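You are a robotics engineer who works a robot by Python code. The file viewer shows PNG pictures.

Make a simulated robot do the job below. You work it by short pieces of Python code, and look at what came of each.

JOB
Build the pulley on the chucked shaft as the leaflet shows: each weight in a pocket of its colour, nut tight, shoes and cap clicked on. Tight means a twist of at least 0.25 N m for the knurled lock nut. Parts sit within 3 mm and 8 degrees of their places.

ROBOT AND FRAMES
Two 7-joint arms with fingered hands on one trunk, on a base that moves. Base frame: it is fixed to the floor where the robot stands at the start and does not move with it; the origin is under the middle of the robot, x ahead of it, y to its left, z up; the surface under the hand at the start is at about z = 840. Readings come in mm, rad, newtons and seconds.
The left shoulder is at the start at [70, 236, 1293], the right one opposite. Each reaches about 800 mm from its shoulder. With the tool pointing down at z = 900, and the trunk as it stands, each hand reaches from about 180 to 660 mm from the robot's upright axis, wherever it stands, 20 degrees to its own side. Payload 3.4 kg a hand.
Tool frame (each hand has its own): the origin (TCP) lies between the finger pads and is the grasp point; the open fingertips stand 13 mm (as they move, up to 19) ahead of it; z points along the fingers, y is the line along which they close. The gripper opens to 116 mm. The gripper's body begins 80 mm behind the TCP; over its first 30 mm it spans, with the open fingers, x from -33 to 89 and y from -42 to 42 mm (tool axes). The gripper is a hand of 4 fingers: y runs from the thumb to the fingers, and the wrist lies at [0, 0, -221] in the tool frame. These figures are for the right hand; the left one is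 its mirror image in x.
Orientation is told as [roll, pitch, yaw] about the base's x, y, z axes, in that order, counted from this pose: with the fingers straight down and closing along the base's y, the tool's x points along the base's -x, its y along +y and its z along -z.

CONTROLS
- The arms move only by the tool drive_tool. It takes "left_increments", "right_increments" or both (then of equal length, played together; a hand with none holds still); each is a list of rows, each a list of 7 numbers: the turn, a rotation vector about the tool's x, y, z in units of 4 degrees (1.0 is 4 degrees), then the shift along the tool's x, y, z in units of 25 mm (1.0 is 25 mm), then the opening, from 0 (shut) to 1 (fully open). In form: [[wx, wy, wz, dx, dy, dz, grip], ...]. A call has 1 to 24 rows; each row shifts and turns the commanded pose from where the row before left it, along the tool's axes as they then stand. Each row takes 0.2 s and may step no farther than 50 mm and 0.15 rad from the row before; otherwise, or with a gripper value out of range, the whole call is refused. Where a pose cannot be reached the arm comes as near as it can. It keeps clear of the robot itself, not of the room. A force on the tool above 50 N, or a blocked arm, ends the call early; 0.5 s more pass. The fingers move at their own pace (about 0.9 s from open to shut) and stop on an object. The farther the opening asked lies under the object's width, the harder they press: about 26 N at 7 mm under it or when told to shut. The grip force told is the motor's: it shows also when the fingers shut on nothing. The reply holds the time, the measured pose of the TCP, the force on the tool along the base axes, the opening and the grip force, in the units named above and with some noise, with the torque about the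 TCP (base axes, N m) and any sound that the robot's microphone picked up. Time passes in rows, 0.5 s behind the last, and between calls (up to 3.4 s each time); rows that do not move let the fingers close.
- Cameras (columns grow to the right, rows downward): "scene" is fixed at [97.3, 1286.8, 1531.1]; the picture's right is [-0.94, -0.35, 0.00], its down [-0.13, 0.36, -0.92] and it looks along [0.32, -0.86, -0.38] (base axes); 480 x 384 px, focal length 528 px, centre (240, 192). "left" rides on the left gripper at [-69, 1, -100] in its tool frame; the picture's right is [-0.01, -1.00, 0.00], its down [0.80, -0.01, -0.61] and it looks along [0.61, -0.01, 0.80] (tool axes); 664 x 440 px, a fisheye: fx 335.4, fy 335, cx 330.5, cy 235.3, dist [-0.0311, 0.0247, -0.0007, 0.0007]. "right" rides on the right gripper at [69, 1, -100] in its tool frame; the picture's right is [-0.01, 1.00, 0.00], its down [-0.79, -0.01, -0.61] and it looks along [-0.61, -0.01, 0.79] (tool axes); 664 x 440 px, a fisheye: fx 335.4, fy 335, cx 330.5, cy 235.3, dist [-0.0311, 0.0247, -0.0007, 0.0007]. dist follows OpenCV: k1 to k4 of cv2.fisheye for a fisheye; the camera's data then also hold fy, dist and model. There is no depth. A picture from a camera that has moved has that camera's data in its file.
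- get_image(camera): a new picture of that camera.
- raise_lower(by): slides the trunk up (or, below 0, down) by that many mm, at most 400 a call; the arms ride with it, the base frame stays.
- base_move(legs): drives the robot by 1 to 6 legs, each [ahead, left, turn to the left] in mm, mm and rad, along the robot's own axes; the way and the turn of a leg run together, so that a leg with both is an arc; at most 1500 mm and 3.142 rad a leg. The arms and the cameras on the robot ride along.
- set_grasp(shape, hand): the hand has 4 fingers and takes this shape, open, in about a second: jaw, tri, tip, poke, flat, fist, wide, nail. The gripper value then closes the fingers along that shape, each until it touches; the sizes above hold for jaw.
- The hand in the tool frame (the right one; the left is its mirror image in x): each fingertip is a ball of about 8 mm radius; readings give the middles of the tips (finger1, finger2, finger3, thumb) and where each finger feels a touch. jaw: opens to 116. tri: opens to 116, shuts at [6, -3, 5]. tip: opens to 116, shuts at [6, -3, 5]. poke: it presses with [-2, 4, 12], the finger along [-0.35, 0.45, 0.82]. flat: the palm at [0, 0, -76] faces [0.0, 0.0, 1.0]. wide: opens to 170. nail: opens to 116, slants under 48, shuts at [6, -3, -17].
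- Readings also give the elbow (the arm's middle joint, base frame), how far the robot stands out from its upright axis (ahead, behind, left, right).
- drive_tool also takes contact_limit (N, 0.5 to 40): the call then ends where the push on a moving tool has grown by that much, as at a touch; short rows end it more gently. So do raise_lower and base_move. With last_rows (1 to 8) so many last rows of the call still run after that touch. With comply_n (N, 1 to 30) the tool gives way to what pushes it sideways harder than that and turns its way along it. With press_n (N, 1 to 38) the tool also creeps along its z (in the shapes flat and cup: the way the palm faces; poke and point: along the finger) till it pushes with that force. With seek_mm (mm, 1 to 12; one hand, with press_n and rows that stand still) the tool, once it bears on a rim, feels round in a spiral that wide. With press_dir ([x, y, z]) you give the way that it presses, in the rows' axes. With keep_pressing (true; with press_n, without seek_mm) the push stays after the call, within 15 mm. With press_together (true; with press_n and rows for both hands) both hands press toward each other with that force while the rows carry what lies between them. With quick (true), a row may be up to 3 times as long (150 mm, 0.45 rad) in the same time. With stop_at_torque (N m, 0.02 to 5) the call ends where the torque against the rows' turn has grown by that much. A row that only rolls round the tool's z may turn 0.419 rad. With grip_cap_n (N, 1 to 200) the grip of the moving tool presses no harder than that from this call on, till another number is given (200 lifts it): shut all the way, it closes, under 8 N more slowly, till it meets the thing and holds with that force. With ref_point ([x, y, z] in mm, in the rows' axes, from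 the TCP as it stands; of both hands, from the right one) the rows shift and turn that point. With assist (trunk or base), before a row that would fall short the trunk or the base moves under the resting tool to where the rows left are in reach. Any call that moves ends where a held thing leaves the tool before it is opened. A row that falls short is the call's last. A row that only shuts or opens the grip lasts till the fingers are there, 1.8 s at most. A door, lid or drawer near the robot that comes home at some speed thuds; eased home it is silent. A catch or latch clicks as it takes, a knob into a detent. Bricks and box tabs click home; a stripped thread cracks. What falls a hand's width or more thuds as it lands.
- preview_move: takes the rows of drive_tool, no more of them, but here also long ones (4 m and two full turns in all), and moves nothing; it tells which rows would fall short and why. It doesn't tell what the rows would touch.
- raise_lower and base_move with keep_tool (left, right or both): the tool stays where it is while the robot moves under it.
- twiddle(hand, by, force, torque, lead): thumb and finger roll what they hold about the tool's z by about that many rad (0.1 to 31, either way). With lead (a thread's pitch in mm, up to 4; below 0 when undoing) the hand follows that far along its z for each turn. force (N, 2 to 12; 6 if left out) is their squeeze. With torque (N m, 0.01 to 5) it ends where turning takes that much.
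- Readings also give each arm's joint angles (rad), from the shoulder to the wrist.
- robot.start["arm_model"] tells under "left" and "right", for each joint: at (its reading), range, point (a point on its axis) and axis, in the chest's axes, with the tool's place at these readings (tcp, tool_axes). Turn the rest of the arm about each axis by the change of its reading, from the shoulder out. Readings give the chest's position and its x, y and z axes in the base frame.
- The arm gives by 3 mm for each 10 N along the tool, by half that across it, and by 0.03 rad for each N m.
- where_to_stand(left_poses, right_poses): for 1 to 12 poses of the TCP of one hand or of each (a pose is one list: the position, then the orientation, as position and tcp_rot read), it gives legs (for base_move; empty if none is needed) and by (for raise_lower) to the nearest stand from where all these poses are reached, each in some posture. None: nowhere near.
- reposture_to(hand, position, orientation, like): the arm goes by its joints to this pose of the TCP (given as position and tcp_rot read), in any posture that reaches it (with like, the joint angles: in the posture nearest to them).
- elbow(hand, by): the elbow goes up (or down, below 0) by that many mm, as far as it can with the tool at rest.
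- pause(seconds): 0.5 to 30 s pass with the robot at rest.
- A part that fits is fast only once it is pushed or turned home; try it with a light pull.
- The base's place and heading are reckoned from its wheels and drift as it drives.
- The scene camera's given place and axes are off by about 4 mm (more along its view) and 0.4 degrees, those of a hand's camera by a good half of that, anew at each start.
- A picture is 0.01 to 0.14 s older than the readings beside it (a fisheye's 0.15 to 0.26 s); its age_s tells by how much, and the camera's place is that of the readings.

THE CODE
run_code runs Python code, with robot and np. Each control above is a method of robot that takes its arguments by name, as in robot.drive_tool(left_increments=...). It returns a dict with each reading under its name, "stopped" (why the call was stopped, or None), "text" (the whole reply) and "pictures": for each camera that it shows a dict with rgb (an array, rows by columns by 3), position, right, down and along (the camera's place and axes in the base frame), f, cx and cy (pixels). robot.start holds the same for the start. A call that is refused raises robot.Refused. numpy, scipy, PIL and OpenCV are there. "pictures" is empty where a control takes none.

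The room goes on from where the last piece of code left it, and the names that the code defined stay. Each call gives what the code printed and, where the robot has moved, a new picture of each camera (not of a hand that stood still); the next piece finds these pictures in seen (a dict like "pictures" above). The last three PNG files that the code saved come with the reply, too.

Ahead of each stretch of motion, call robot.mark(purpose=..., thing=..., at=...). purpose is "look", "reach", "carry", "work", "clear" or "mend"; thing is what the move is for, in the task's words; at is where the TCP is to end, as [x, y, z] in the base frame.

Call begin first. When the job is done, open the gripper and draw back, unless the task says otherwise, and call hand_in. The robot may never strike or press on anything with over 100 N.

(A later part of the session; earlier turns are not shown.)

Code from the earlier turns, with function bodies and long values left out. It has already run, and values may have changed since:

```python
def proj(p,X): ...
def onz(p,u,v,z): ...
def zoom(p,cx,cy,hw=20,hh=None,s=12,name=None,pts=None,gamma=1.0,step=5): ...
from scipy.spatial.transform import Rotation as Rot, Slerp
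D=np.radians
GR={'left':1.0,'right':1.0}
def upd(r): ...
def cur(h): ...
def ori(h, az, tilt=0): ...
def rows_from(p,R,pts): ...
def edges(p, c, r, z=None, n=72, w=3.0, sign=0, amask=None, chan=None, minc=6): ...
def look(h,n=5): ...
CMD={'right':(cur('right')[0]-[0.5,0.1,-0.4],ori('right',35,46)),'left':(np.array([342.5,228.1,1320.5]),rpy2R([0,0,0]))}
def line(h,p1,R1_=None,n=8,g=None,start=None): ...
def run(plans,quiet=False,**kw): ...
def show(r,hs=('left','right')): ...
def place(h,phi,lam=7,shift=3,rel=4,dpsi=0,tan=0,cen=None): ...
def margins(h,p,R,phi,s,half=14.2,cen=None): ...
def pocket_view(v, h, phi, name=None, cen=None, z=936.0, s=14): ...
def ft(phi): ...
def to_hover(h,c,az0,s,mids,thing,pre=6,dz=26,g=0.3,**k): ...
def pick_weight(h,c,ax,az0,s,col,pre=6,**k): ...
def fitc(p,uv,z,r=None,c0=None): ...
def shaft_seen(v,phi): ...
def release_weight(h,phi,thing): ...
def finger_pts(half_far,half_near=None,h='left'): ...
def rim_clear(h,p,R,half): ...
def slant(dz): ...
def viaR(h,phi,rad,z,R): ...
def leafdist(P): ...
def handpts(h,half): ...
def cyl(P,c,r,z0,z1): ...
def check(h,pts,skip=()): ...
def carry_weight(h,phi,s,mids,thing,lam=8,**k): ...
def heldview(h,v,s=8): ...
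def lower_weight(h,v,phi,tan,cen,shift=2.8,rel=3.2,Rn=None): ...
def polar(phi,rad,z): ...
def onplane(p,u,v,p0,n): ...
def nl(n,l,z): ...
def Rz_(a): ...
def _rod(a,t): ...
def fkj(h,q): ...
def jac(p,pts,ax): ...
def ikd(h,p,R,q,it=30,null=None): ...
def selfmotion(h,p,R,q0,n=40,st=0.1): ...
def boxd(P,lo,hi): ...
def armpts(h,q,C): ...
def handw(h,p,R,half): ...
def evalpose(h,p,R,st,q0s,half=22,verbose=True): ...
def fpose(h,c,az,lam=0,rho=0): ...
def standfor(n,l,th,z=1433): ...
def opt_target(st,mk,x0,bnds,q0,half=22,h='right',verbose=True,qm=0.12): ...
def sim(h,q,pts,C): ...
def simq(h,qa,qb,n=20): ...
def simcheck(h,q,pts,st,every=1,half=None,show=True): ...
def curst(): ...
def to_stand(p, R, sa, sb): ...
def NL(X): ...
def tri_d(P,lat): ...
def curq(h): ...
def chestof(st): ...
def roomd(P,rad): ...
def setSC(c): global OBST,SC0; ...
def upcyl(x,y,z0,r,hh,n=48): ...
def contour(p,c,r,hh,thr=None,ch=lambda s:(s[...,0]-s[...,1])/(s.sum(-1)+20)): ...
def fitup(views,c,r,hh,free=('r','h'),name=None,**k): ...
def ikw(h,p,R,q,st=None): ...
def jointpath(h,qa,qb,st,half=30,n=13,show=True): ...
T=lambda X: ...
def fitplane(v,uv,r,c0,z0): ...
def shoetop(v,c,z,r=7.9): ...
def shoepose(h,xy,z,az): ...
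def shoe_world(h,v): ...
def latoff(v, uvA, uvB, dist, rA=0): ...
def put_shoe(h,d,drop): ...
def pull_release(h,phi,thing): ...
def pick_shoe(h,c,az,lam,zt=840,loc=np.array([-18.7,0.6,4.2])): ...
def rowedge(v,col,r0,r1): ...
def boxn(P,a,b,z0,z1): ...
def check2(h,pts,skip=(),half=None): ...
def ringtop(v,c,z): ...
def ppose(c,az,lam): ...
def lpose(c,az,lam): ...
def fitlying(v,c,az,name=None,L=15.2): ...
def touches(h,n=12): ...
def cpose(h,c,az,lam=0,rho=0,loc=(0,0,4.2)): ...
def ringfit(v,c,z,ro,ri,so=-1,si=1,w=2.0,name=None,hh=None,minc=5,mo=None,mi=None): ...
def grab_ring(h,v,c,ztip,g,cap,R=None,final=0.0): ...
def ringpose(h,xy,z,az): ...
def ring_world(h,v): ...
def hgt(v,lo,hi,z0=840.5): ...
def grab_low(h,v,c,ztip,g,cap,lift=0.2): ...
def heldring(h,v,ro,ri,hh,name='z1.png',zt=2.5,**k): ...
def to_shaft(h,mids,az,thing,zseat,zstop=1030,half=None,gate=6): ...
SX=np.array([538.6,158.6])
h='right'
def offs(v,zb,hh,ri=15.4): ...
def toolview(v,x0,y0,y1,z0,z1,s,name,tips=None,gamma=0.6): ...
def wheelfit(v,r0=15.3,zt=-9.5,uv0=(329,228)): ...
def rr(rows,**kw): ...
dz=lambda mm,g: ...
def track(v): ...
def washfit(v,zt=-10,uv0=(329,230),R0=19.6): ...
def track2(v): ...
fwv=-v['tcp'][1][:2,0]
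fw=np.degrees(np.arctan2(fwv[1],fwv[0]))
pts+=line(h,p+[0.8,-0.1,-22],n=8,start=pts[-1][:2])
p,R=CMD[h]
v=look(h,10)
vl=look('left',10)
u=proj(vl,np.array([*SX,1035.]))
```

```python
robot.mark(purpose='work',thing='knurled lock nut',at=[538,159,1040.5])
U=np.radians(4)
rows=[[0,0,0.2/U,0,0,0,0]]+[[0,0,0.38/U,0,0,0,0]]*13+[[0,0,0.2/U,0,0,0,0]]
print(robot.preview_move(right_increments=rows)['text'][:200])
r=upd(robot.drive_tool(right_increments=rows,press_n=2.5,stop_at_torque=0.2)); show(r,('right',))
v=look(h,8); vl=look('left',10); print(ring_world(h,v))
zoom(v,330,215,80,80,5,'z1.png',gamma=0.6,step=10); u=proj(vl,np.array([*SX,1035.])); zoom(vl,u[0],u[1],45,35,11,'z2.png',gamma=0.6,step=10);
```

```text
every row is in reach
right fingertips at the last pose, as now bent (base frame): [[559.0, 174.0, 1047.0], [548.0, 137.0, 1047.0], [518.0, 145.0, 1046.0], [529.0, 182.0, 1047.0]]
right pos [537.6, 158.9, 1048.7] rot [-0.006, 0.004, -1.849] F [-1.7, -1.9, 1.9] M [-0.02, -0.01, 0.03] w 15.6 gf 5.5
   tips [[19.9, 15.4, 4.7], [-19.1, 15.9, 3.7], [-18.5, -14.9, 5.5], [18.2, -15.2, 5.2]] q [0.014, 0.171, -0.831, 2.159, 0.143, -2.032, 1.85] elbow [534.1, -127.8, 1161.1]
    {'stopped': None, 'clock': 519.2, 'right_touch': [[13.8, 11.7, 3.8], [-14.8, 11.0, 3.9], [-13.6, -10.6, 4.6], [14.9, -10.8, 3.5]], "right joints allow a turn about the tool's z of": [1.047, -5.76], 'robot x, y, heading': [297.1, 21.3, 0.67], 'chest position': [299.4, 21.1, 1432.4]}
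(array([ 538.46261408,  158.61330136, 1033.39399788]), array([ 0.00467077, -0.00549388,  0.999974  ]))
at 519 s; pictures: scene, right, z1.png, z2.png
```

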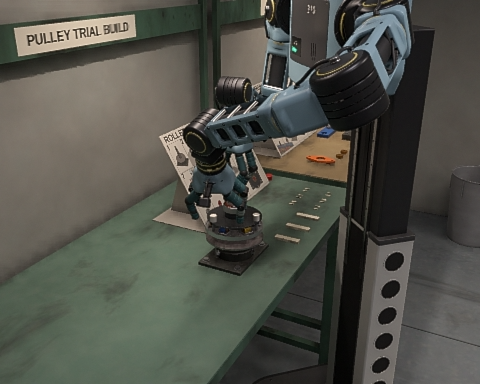

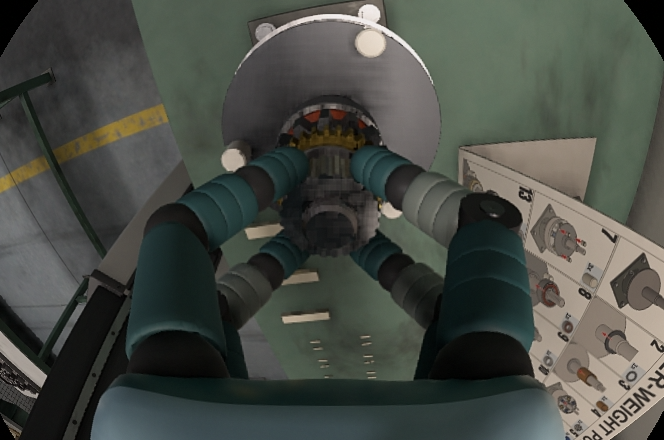

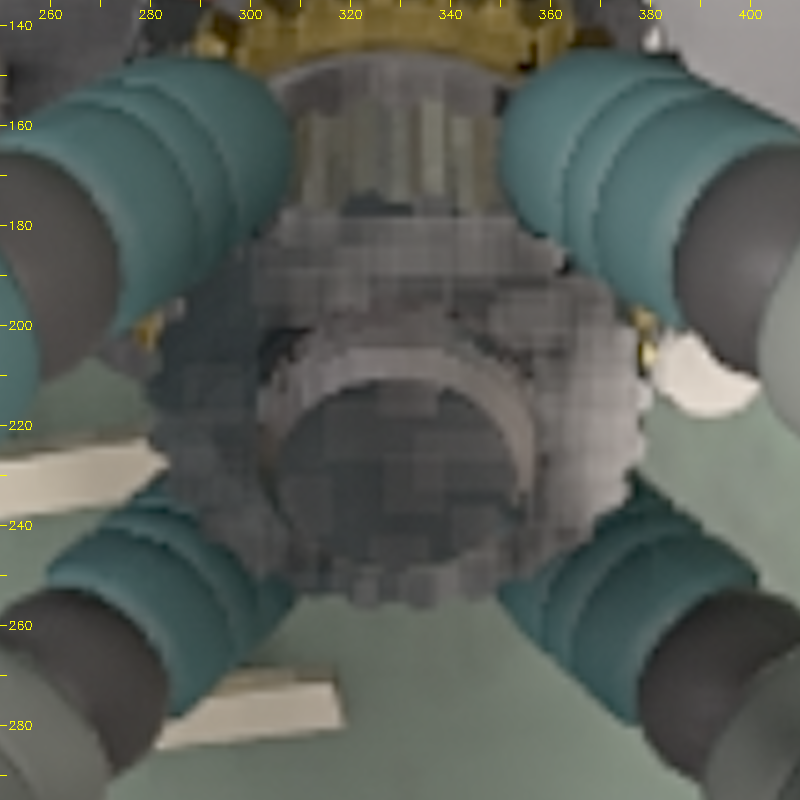

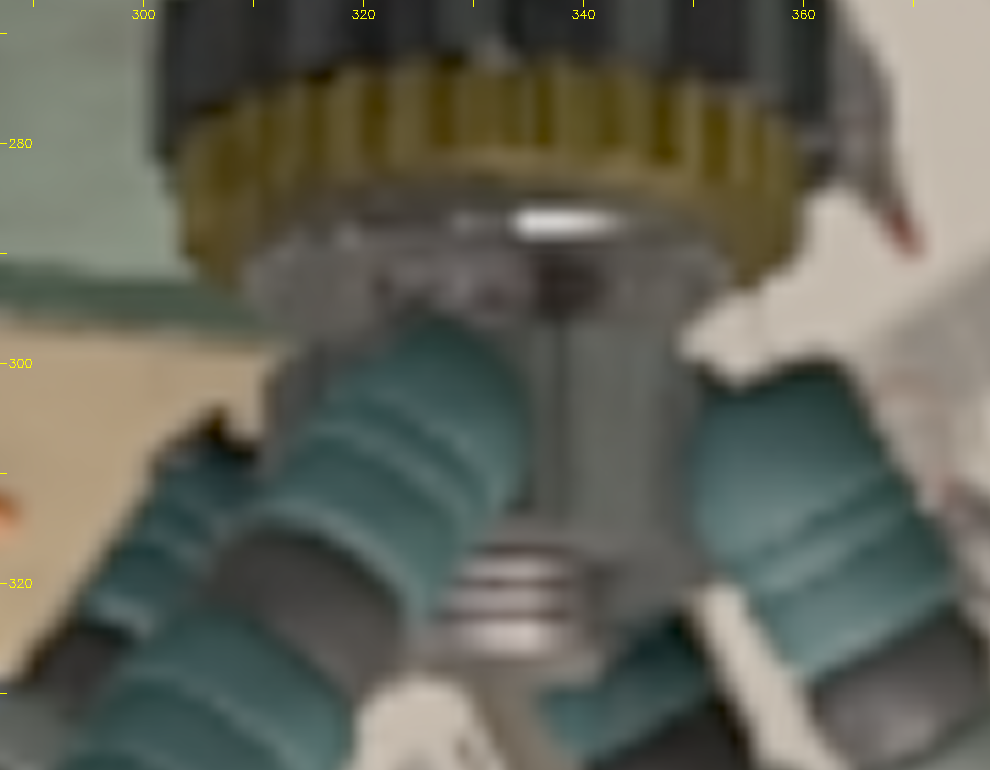

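```python
t0=r['clock']
r=upd(robot.twiddle(hand='right',by=12.6,force=6,torque=0.3,lead=2.5)); show(r,('right',)); print(r['clock']-t0); print([l for l in r['text'].split('\n') if not l.startswith(('left_','right_'))])
v=look(h,8); vl=look('left',10); print(ring_world(h,v))
zoom(v,330,215,80,80,5,'z1.png',gamma=0.6,step=10); u=proj(vl,np.array([*SX,1035.])); zoom(vl,u[0],u[1],45,35,11,'z2.png',gamma=0.6,step=10);
```

```text
right pos [538.3, 159.6, 1043.6] rot [-0.002, -0.014, -1.433] F [-0.3, 0.9, -0.5] M [0.02, -0.01, 0.0] w 23.1 gf 0.0
   tips [[18.3, 16.6, 3.7], [-19.4, 17.8, 3.7], [-18.6, -19.4, 4.7], [19.1, -18.3, 3.9]] q [-0.248, -0.124, -0.649, 2.136, -0.274, -2.005, 1.038] elbow [436.2, -107.1, 1163.5]
    {'stopped': None, 'clock': 581.5, 'left_mean force': [-0.05, 0.11, -0.04], 'right_mean force': [0.49, 1.66, -1.16], 'right_touch': [[12.8, 11.7, 3.8], [-13.4, 12.5, 4.2], [-12.8, -13.7, 3.8], [14.3, -12.0, 4.3]], 'robot x, y, heading': [297.1, 21.3, 0.67], 'chest position': [299.8, 23.6, 1432.1], 'fingers rolled': 1.274, 'strokes': 10}
62.299999999999955
['clock: 581.5', 'trunk travel left (down, up): [-939.0, 1.0]', 'robot x, y, heading: [297.1, 21.3, 0.67]', 'stands out: [456.0, 263.0, 511.0, 293.0]', 'chest position: [299.8, 23.6, 1432.1]', 'chest axes: [[0.7836, 0.6212, -0.0019], [-0.6212, 0.7836, -0.0012], [0.0007, 0.0022, 1.0]]', 'fingers rolled: 1.274', 'strokes: 10']
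(array([ 539.30336939,  159.42192476, 1028.30093012]), array([0.00005806, 0.01414154, 0.9999    ]))
at 582 s; pictures: scene, right, z1.png, z2.png
```

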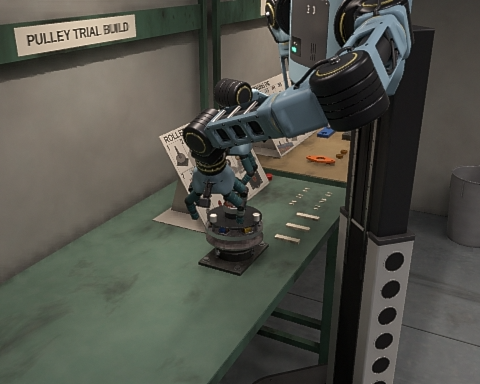

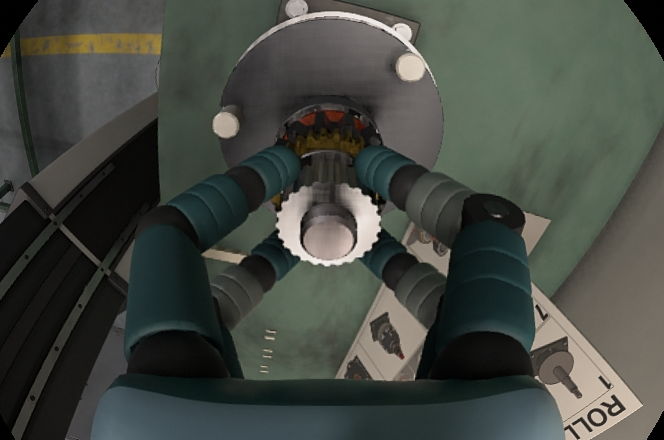

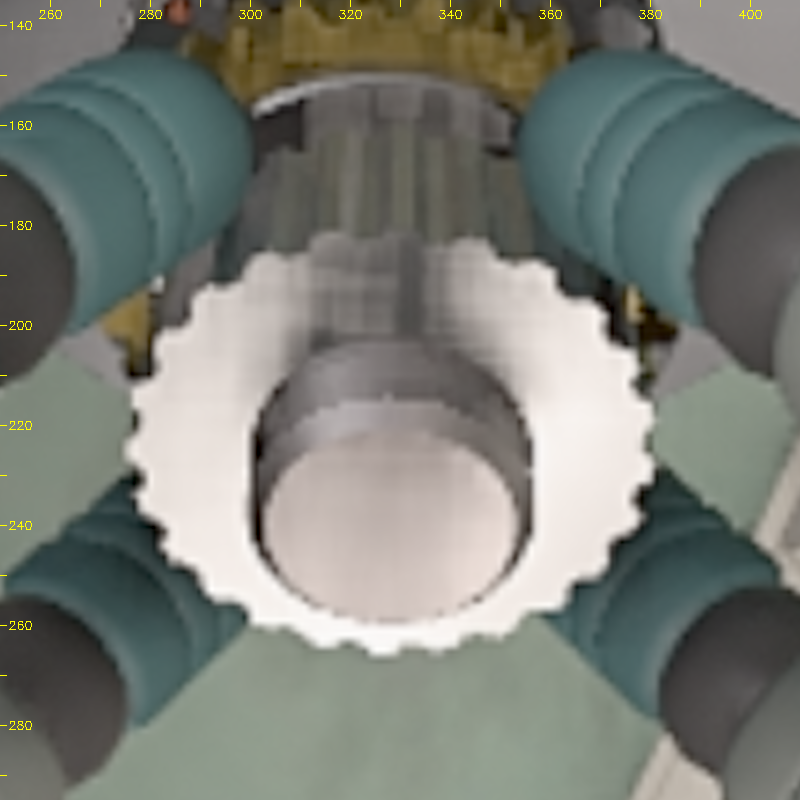

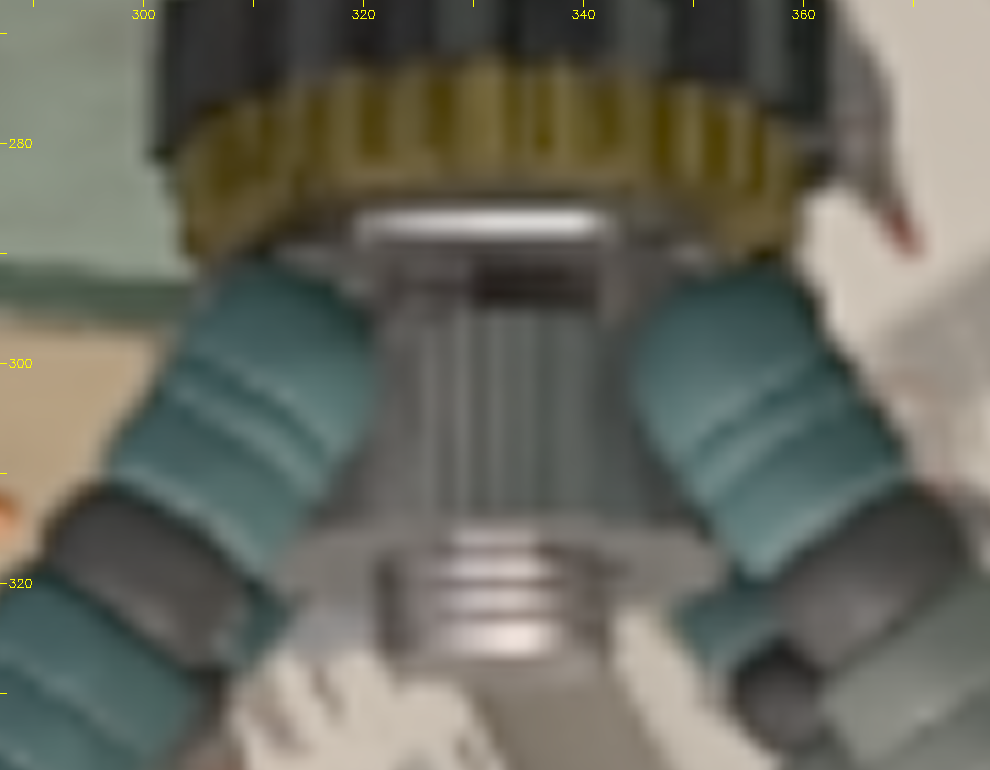

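```python
def roll(a,g,n=None):
    n=n or int(np.ceil(abs(a)/0.40))+1; w=np.ones(n); w[0]=w[-1]=0.5; w=w/w.sum()*a
    return [[0,0,x/U,0,0,0,g] for x in w]
rows=[[0,0,0,0,0,-3.3/25,0.30]]+roll(-4.95,0.30)
print(robot.preview_move(right_increments=rows)['text'][:300])
r=upd(robot.drive_tool(right_increments=rows)); show(r,('right',))
v=look(h,8); vl=look('left',10)
def nutfit(v,zt=-1.0):
    p,Rm=v['tcp']; fwv=-Rm[:2,0]; fw=np.degrees(np.arctan2(fwv[1],fwv[0])); c=np.array([538.5,158.8])
    for it in range(2):
        uv=edges(v,(*c,1057),8.35,w=1.8,minc=3); f=fitc(v,uv,1057,None,c); c=f[0][:2]
    pc=v['position']; X=pc+(np.array([*c,1057])-pc)*8.36/f[0][2]; print('stud top',f,X.round(2),'tool',(Rm.T@(X-p)).round(2))
nutfit(v)
zoom(v,330,215,80,80,5,'z1.png',gamma=0.6,step=10); u=proj(vl,np.array([*SX,1035.])); zoom(vl,u[0],u[1],45,35,11,'z2.png',gamma=0.6,step=10);
```

```text
right hand would fall short: row 2, 3, 4, 5, 6, 7, 8, 9, 10, 11, 12, 13, 14, 15 (row 2: the arm would meet the robot's body; short by 0.0 mm and 0.105 rad; another posture of the arm reaches the last pose; with assist the robot looks for a place from which the rows are in reach)
right fingertips at 
right pos [539.2, 159.5, 1043.8] rot [0.004, 0.0, 2.65] F [-0.4, 0.0, -0.4] M [0.0, 0.02, 0.0] w 33.5 gf 0.1
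   tips [[18.7, 25.0, 5.5], [-18.5, 26.3, 5.6], [-19.2, -25.9, 5.1], [18.9, -25.9, 5.3]] q [-0.23, -0.093, -0.663, 2.145, -0.236, -2.009, -3.012] elbow [444.2, -111.2, 1164.0]
    {'stopped': None, 'clock': 584.7, 'right hand out of reach, approached as far as the arm can': 'row 13 (row 13: joint 6, 7 at its end (1 is at the shoulder); short by 1.0 mm and 0.297 rad)', "right joints allow a turn about the tool's z of": [0.0, 0.0], 'robot x, y, heading': [297.1, 21.3, 0.67], 'chest position': [299.6, 23.4, 1432.6]}
stud top (array([538.5 , 158.66,   8.76]), np.float64(0.15), 67) [ 541.36  157.15 1061.08] tool [  3.01   1.12 -17.27]
at 585 s; pictures: scene, right, z1.png, z2.png
```

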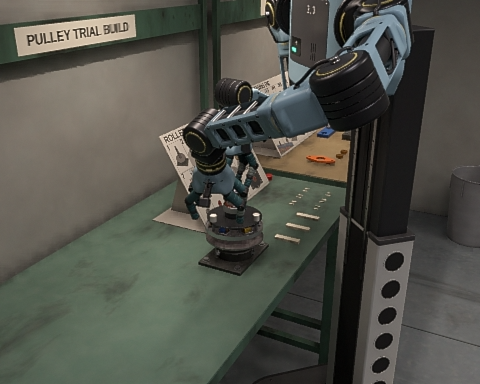

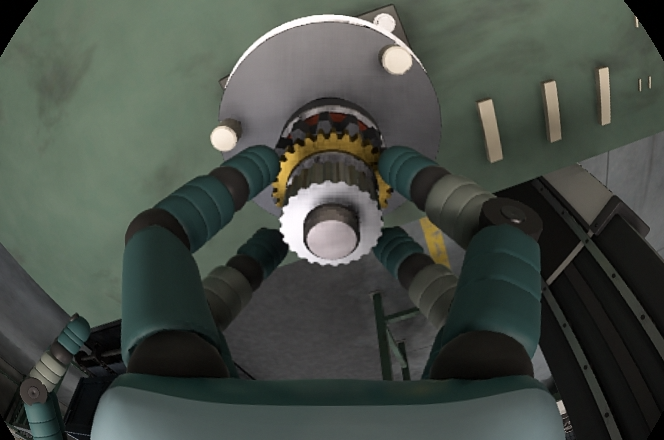

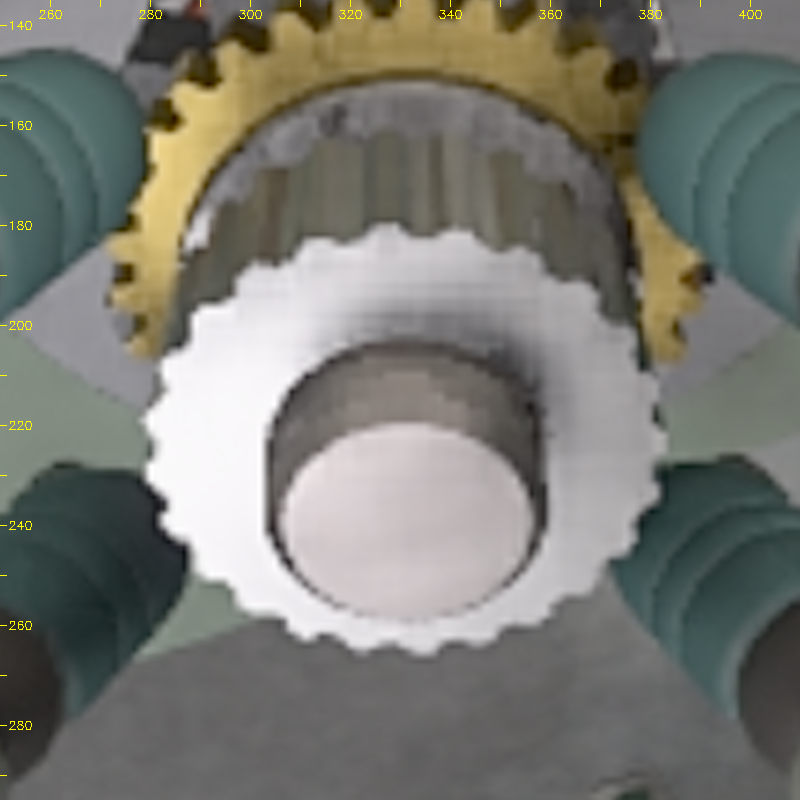

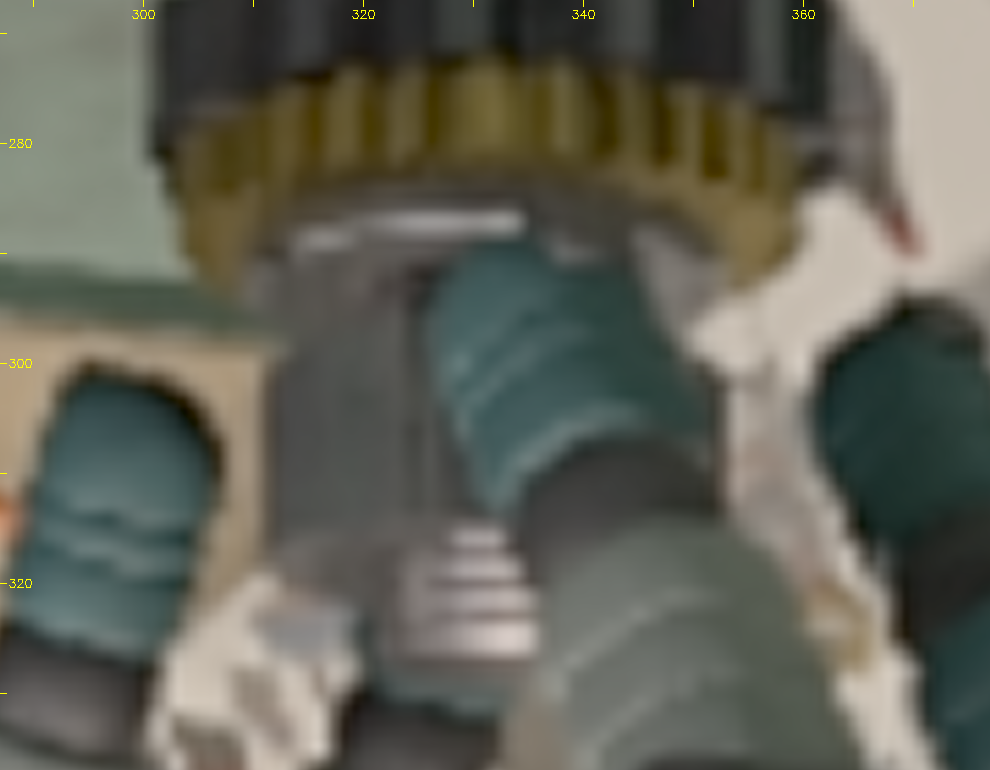

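```python
robot.mark(purpose='mend',thing='knurled lock nut',at=[538.5,159,1047])
r=upd(robot.elbow(hand='right',by=150)); show(r,('right',))
for a in (-0.9,-1.2,):
    print(robot.preview_move(right_increments=roll(a,0.3))['text'][:160])
```

```text
right pos [539.3, 159.6, 1043.8] rot [0.004, 0.002, 2.648] F [-0.3, 0.3, 0.8] M [0.01, 0.0, -0.03] w 33.5 gf 0.1
   tips [[18.7, 25.0, 5.5], [-18.5, 26.3, 5.6], [-19.2, -25.9, 5.1], [18.9, -25.9, 5.3]] q [-0.23, -0.093, -0.661, 2.145, -0.236, -2.009, -3.012] elbow [444.2, -111.2, 1164.0]
    {'stopped': None, 'clock': 585.1, 'right hand out of reach, approached as far as the arm can': 'row 1', 'robot x, y, heading': [297.1, 21.3, 0.67], 'chest position': [299.5, 23.6, 1432.6]}
right hand would fall short: row 1, 2 (row 1: joint 6, 7 at its end (1 is at the shoulder); short by 3.0 mm and 0.052 rad; another posture of the arm reaches th
right hand would fall short: row 1 (row 1: joint 6, 7 at its end (1 is at the shoulder); short by 1.0 mm and 0.157 rad; another posture of the arm reaches the l
at 585 s; pictures: scene
```

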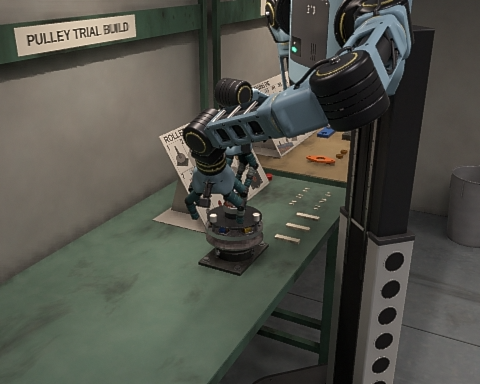

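```python
C=chestof(curst()); q0=np.array(curq(h)); a0,B0,_,_=fkj(h,q0)
def swivel(a,B,q,q1s):
    out=[]; q=q.copy()
    for q1 in q1s:
        q[0]=q1
        for k in range(30):
            a_,B_,pts_,ax=fkj(h,q); e_=np.r_[(a-a_)/200,Rot.from_matrix(B@B_.T).as_rotvec()]
            if np.linalg.norm(e_)<1e-5: break
            J=jac(a_,pts_,ax)[:,1:]; dq=np.linalg.solve(J.T@J+1e-6*np.eye(6),J.T@e_); q[1:]+=dq*min(1,0.3/abs(dq).max())
        out.append((q.copy(),armpts(h,q,C)[2]))
    return out
for tl in (0,0.05,0.1):
    Rt=Rot.from_rotvec(C[1].T@np.array([tl,0,0])).as_matrix()
    o=swivel(a0,Rt@B0,q0,np.arange(-0.23,1.2,0.14)); print(tl,[round(x[0][5],3) for x in o])
    if tl==0:
        for x in o: print('   ',x[0].round(2),x[1].round())
```

```text
0 [np.float64(-2.009), np.float64(-2.033), np.float64(-2.018), np.float64(-1.975), np.float64(-1.916), np.float64(-1.848), np.float64(-1.773), np.float64(-1.693), np.float64(-1.609), np.float64(-1.519), np.float64(-1.423)]
    [-0.23 -0.09 -0.66  2.14 -0.24 -2.01 -3.01] [ 443. -112. 1164.]
    [-0.09  0.07 -0.76  2.15 -0.01 -2.03 -2.79] [ 498. -123. 1158.]
    [ 0.05  0.2  -0.86  2.15  0.19 -2.02 -2.6 ] [ 547. -128. 1162.]
    [ 0.19  0.31 -0.97  2.15  0.36 -1.98 -2.43] [ 590. -127. 1173.]
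    [ 0.33  0.39 -1.09  2.15  0.5  -1.92 -2.3 ] [ 627. -123. 1189.]
    [ 0.47  0.45 -1.21  2.15  0.62 -1.85 -2.18] [ 658. -116. 1207.]
    [ 0.61  0.48 -1.33  2.15  0.72 -1.77 -2.09] [ 683. -107. 1228.]
    [ 0.75  0.51 -1.45  2.15  0.81 -1.69 -2.  ] [ 705.  -97. 1250.]
    [ 0.89  0.51 -1.57  2.15  0.89 -1.61 -1.93] [ 722.  -85. 1274.]
    [ 1.03  0.51 -1.7   2.15  0.96 -1.52 -1.86] [ 736.  -72. 1300.]
    [ 1.17  0.48 -1.82  2.15  1.03 -1.42 -1.8 ] [ 746.  -57. 1327.]
0.05 [np.float64(-1.969), np.float64(-1.981), np.float64(-1.959), np.float64(-1.914), np.float64(-1.856), np.float64(-1.79), np.float64(-1.719), np.float64(-1.644), np.float64(-1.564), np.float64(-1.479), np.float64(-1.387)]
0.1 [np.float64(-1.922), np.float64(-1.923), np.float64(-1.895), np.float64(-1.85), np.float64(-1.793), np.float64(-1.731), np.float64(-1.664), np.float64(-1.593), np.float64(-1.518), np.float64(-1.438), np.float64(-1.351)]
at 585 s; pictures: none, as the robot has not moved
```

```python
pm,Rm=cur(h)
w=Rm.T@np.array([0.055,0,0])+np.array([0,0,0.06])
rows=[[*(w/U),0,0,0,0.30]]
t=robot.preview_move(right_increments=rows)['text']; print(t[:150]); assert 'every row' in t
r=upd(robot.drive_tool(right_increments=rows)); print(r[h+'_position'],r[h+'_tcp_rot'],r[h+'_joint angles'],r.get(h+'_touch'))
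r=upd(robot.elbow(hand='right',by=170)); show(r,('right',))
```

```text
every row is in reach
right fingertips at the last pose, as now bent (base frame): [[542.0, 129.0, 1038.0], [509.0, 148.0, 1038.0], [536.0, 192.0, 104
[539.2, 158.9, 1044.8] [-0.042, -0.023, 2.591] [-0.241, -0.042, -0.67, 2.185, -0.183, -1.963, -2.92] None
right pos [539.2, 158.9, 1044.7] rot [-0.044, -0.027, 2.587] F [0.9, 0.1, -0.1] M [0.01, -0.01, 0.0] w 33.5 gf 0.0
   tips [[18.7, 25.0, 5.5], [-18.5, 26.3, 5.6], [-19.2, -25.9, 5.1], [18.9, -25.9, 5.3]] q [1.201, 0.504, -1.859, 2.19, 0.986, -1.37, -1.702] elbow [750.6, -63.7, 1333.9]
    {'stopped': None, 'clock': 588.2, 'robot x, y, heading': [297.1, 21.3, 0.67], 'chest position': [301.6, 22.5, 1431.4]}
at 588 s; pictures: scene, right
```

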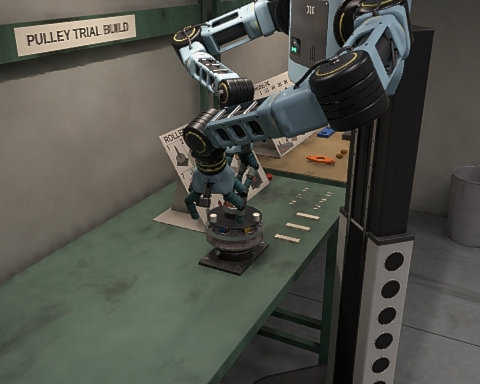

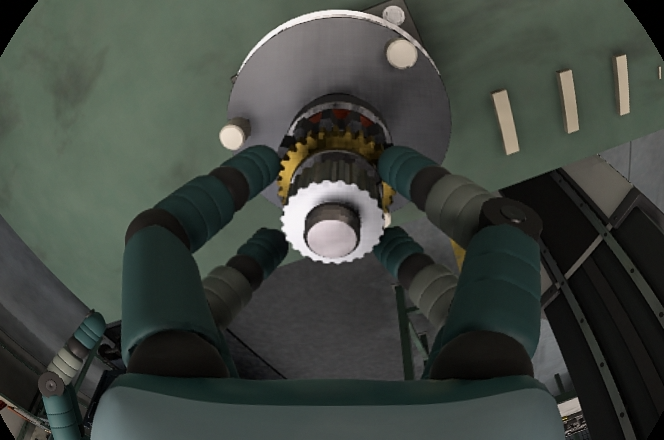

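```python
robot.mark(purpose='work',thing='knurled lock nut',at=[538.4,159,1040.5])
CMD[h]=cur(h); az0=np.degrees(2.587)
rows=rows_from(*CMD[h],[(np.array([538.4,159.0,1046.8]),ori(h,az0+5),0.30)])+roll(-D(212-az0-5),0.30)
t=robot.preview_move(right_increments=rows)['text']; print(t[:100]); assert 'every row' in t
r=upd(robot.drive_tool(right_increments=rows)); show(r,('right',))
v=look(h,8); vl=look('left',10)
zoom(v,330,215,80,80,5,'z1.png',gamma=0.6,step=10); u=proj(vl,np.array([*SX,1035.])); zoom(vl,u[0],u[1],45,35,11,'z2.png',gamma=0.6,step=10);
```

```text
every row is in reach
right fingertips at the last pose, as now bent (base frame): [[567.0, 149.0, 1
right pos [537.0, 160.9, 1046.7] rot [0.003, 0.001, -2.586] F [1.0, 0.0, 0.1] M [0.04, 0.02, 0.03] w 33.5 gf 0.1
   tips [[18.7, 25.0, 5.5], [-18.5, 26.3, 5.6], [-19.2, -25.9, 5.1], [18.9, -25.9, 5.3]] q [1.367, 0.417, -1.981, 2.15, 1.126, -1.281, -2.759] elbow [750.7, -30.3, 1365.2]
    {'stopped': None, 'clock': 589.8, "right joints allow a turn about the tool's z of": [6.283, -0.349], 'robot x, y, heading': [297.1, 21.3, 0.67], 'chest position': [301.7, 22.8, 1431.4]}
at 590 s; pictures: scene, right, z1.png, z2.png
```

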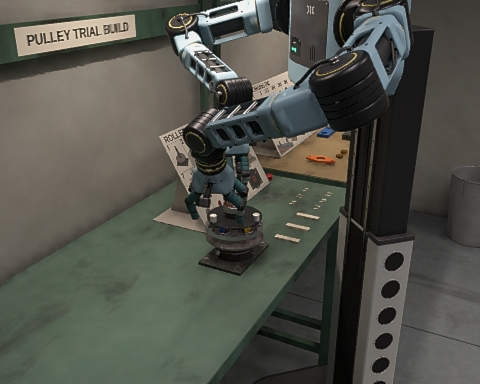

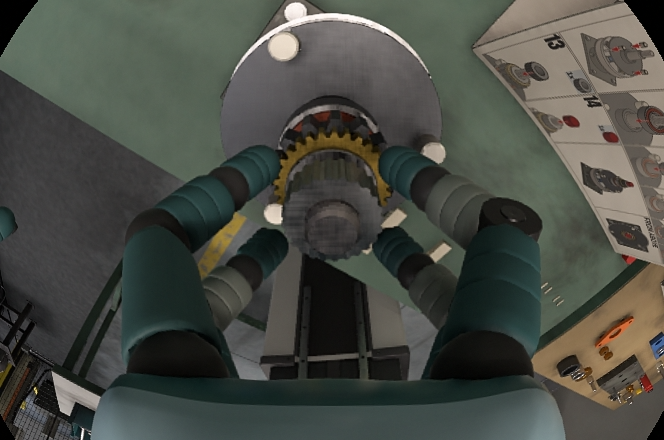

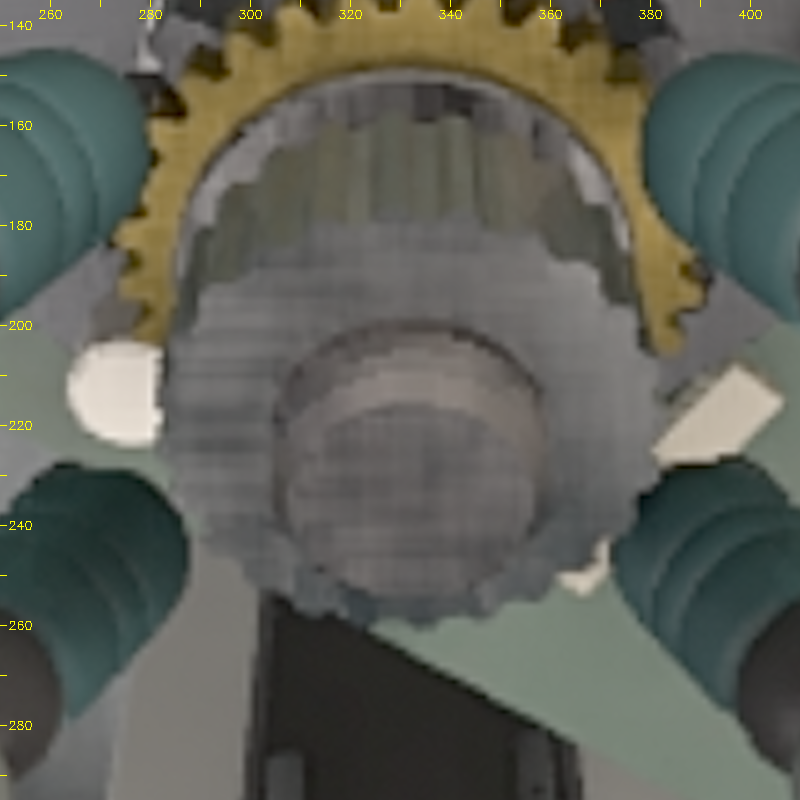

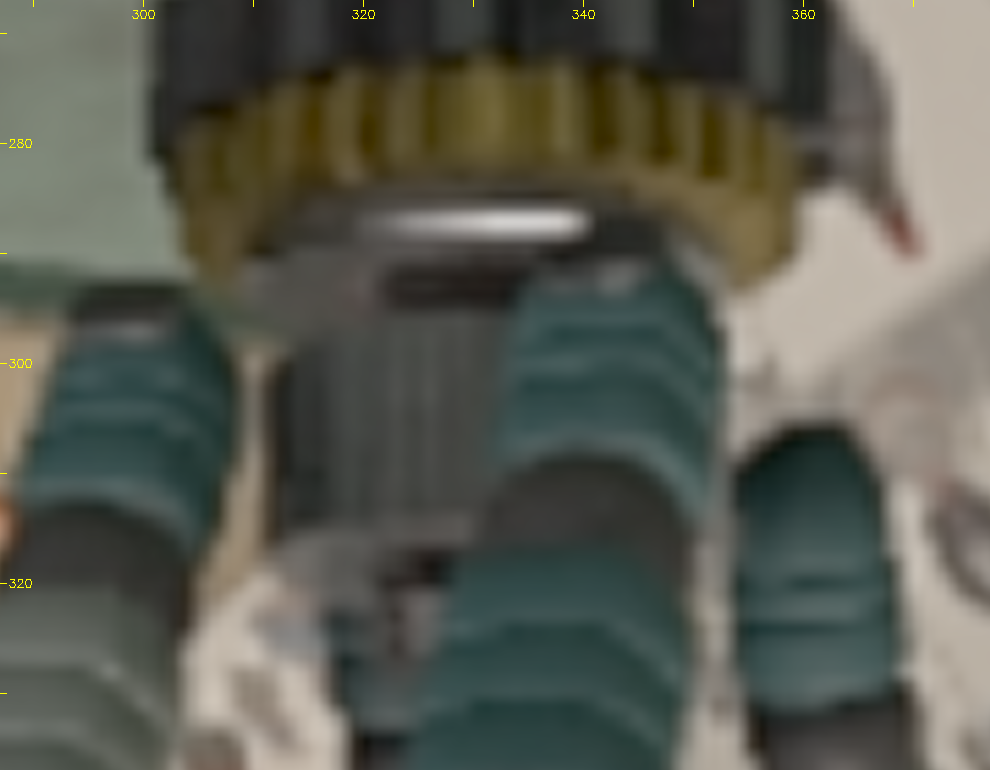

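```python
P,rad,el=armpts(h,np.array(curq(h)),chestof(curst())); print({k:round(x) for k,x in roomd(P,rad).items()})
def stroke(a,first=None,cap=6,tq=0.2):
    r=upd(robot.drive_tool(right_increments=[first or [0,0,0,0,0,0,0.0],[0,0,0,0,0,0,0.0]],grip_cap_n=cap)); print('grip',r[h+'_position'],r[h+'_wrist_force'],r[h+'_grasp_force'],r[h+'_width'])
    rows=roll(a,0.0); t=robot.preview_move(right_increments=rows)['text']; assert 'every row' in t,t[:200]
    r=upd(robot.drive_tool(right_increments=rows,press_n=2,stop_at_torque=tq)); GR[h]=0
    print('turn',r['clock'],r['stopped'],r[h+'_position'],r[h+'_tcp_rot'],'F',r[h+'_wrist_force'],'M',r[h+'_moment'],'q',r[h+'_joint angles'],r.get('heard')); return r
r=stroke(5.0,[0,0,0,0,1.0/25,0,0.2])
vl=look('left',10); u=proj(vl,np.array([*SX,1035.])); zoom(vl,u[0],u[1],45,35,11,'z2.png',gamma=0.6,step=10);
```

```text
{'leaf': 199, 'gus': 232, 'wall': 136, 'post': 356, 'rail': 118, 'shaft': 165}
grip [537.2, 160.4, 1047.1] [0.4, -0.2, 0.0] 4.8 15.1
turn 594.5 None [538.8, 159.5, 1043.4] [-0.002, -0.002, -1.303] F [-3.6, -0.2, 2.7] M [0.01, 0.01, 0.05] q [0.415, 0.424, -1.162, 2.145, 0.578, -1.873, 1.728] None
at 595 s; pictures: scene, right, z2.png
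```

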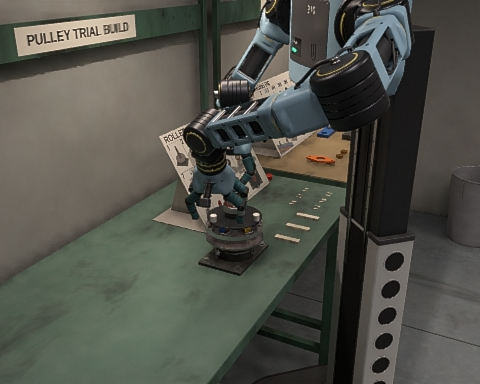

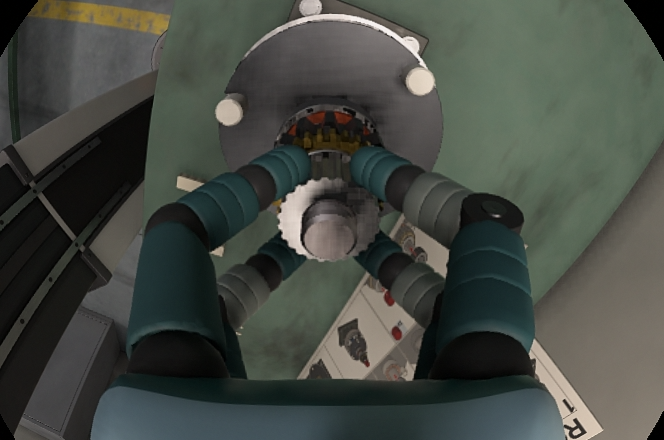

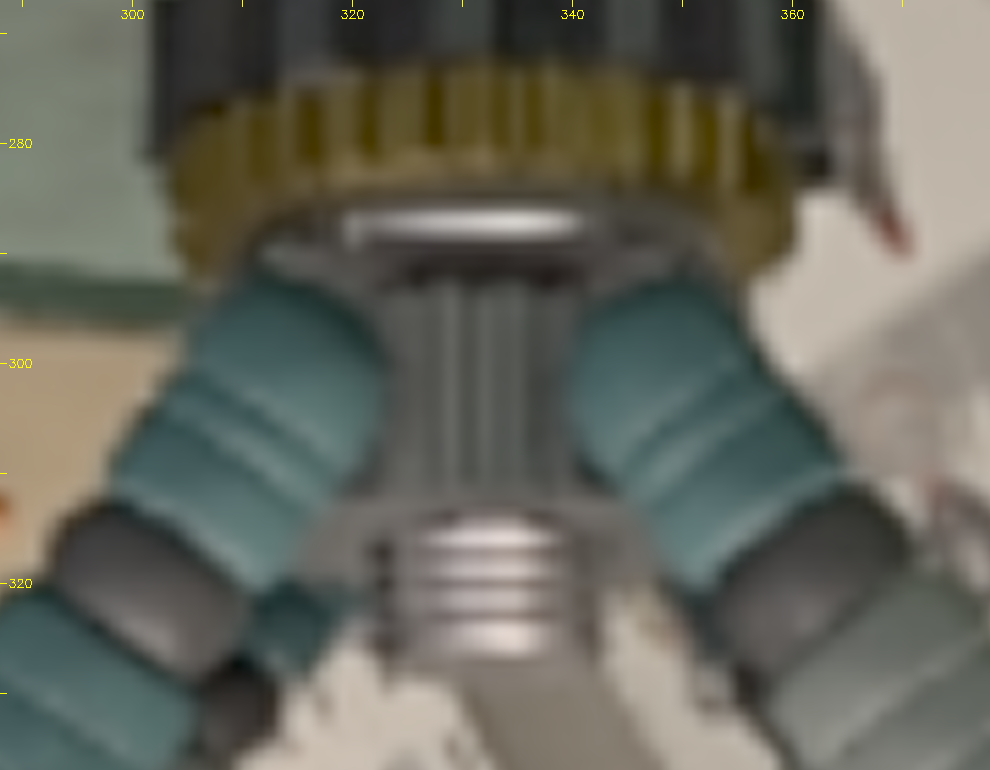

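```python
def back(a,up=2.0,sh=(0,0)):
    rows=[[0,0,0,sh[0]/25,sh[1]/25,-up/25,0.30]]+roll(-a,0.30)
    t=robot.preview_move(right_increments=rows)['text']; assert 'every row' in t,t[:200]
    r=upd(robot.drive_tool(right_increments=rows)); GR[h]=0.3; print('back',r['clock'],r['stopped'],r[h+'_position'],r[h+'_tcp_rot'],'q',r[h+'_joint angles'],r.get(h+'_touch')); return r
pm,Rm=cur(h); s_=Rm.T@np.array([-0.9,0,0])
r=back(5.0,2.0,s_[:2])
v=look(h,4); zoom(v,330,215,80,80,5,'z1.png',gamma=0.6,step=10)
r=stroke(5.0)
vl=look('left',10); u=proj(vl,np.array([*SX,1035.])); zoom(vl,u[0],u[1],45,35,11,'z2.png',gamma=0.6,step=10);
```

```text
back 598.2 None [537.3, 159.1, 1044.0] [0.001, 0.004, -2.582] q [1.33, 0.429, -1.957, 2.154, 1.098, -1.307, -2.768] None
grip [537.6, 158.8, 1043.8] [-0.4, -0.9, 0.2] 4.2 18.1
turn 603.3 None [538.1, 158.7, 1040.8] [-0.004, -0.003, -1.304] F [0.4, 0.0, 2.6] M [0.0, 0.03, 0.01] q [0.356, 0.4, -1.117, 2.142, 0.524, -1.899, 1.681] None
at 603 s; pictures: scene, z1.png, z2.png
```

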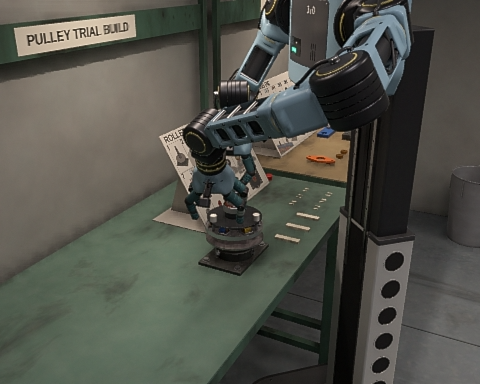

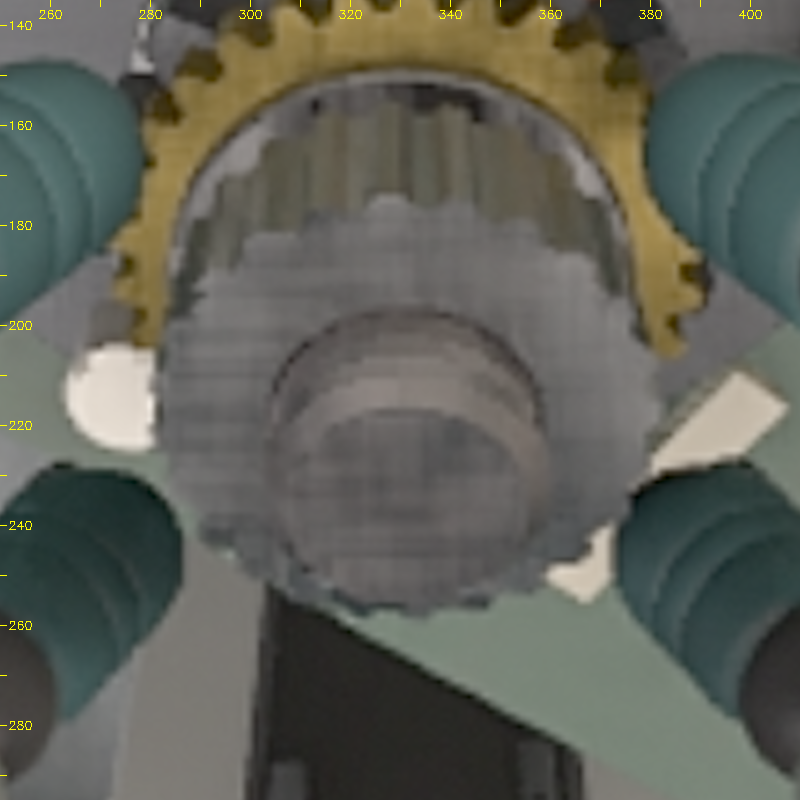

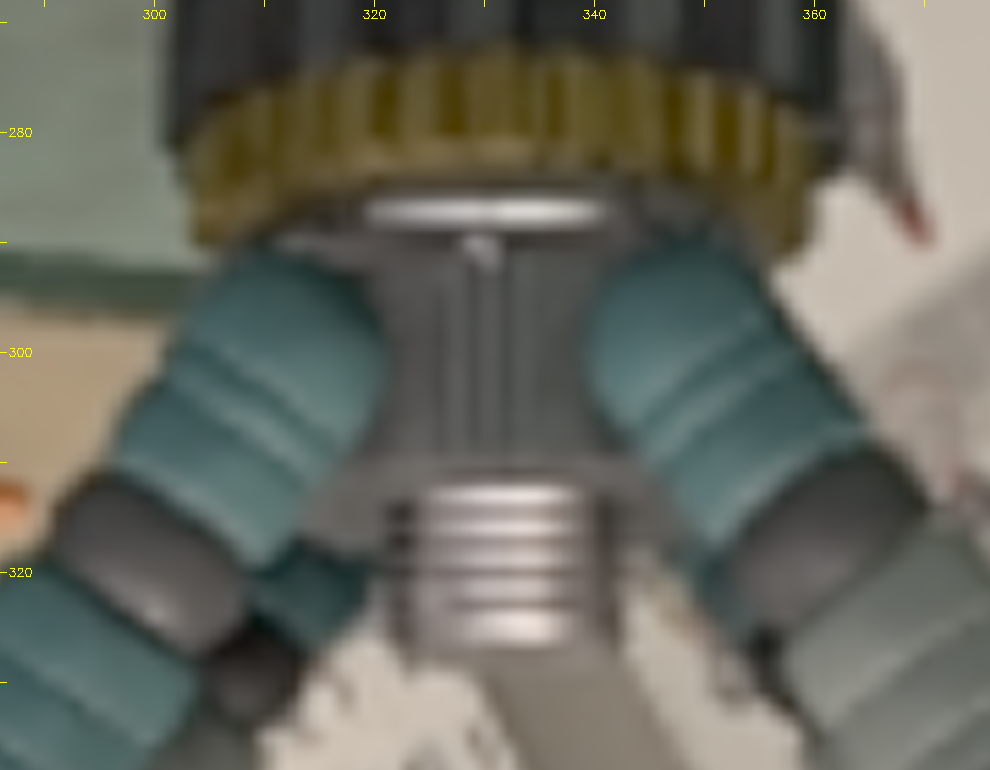

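```python
r=back(5.0,1.8)
r=stroke(5.2,cap=14,tq=0.2)
v=look(h,6); zoom(v,330,215,80,80,5,'z1.png',gamma=0.6,step=10)
vl=look('left',10); u=proj(vl,np.array([*SX,1035.])); zoom(vl,u[0],u[1],45,35,11,'z2.png',gamma=0.6,step=10); print(r[h+'_fingertips'],r[h+'_touch'],r[h+'_grasp_force'])
```

```text
back 607.0 None [537.2, 159.5, 1043.3] [0.0, 0.002, -2.581] q [1.297, 0.44, -1.937, 2.149, 1.082, -1.325, -2.784] None
grip [537.5, 159.1, 1042.9] [0.3, -1.2, -0.3] 9.7 17.3
turn 612.0 None [539.2, 158.6, 1038.9] [0.0, -0.006, -1.499] F [0.1, 0.3, 1.7] M [0.0, -0.02, 0.04] q [0.262, 0.354, -1.042, 2.135, 0.433, -1.932, 1.789] None
[[19.5, 15.1, 4.1], [-19.3, 12.4, 3.8], [-19.2, -14.1, 3.2], [19.4, -13.9, 3.1]] [[14.0, 11.5, 3.7], [-14.0, 10.3, 4.4], [-13.2, -11.7, 2.7], [15.6, -10.8, 3.0]] 13.5
at 612 s; pictures: scene, right, z1.png, z2.png
```

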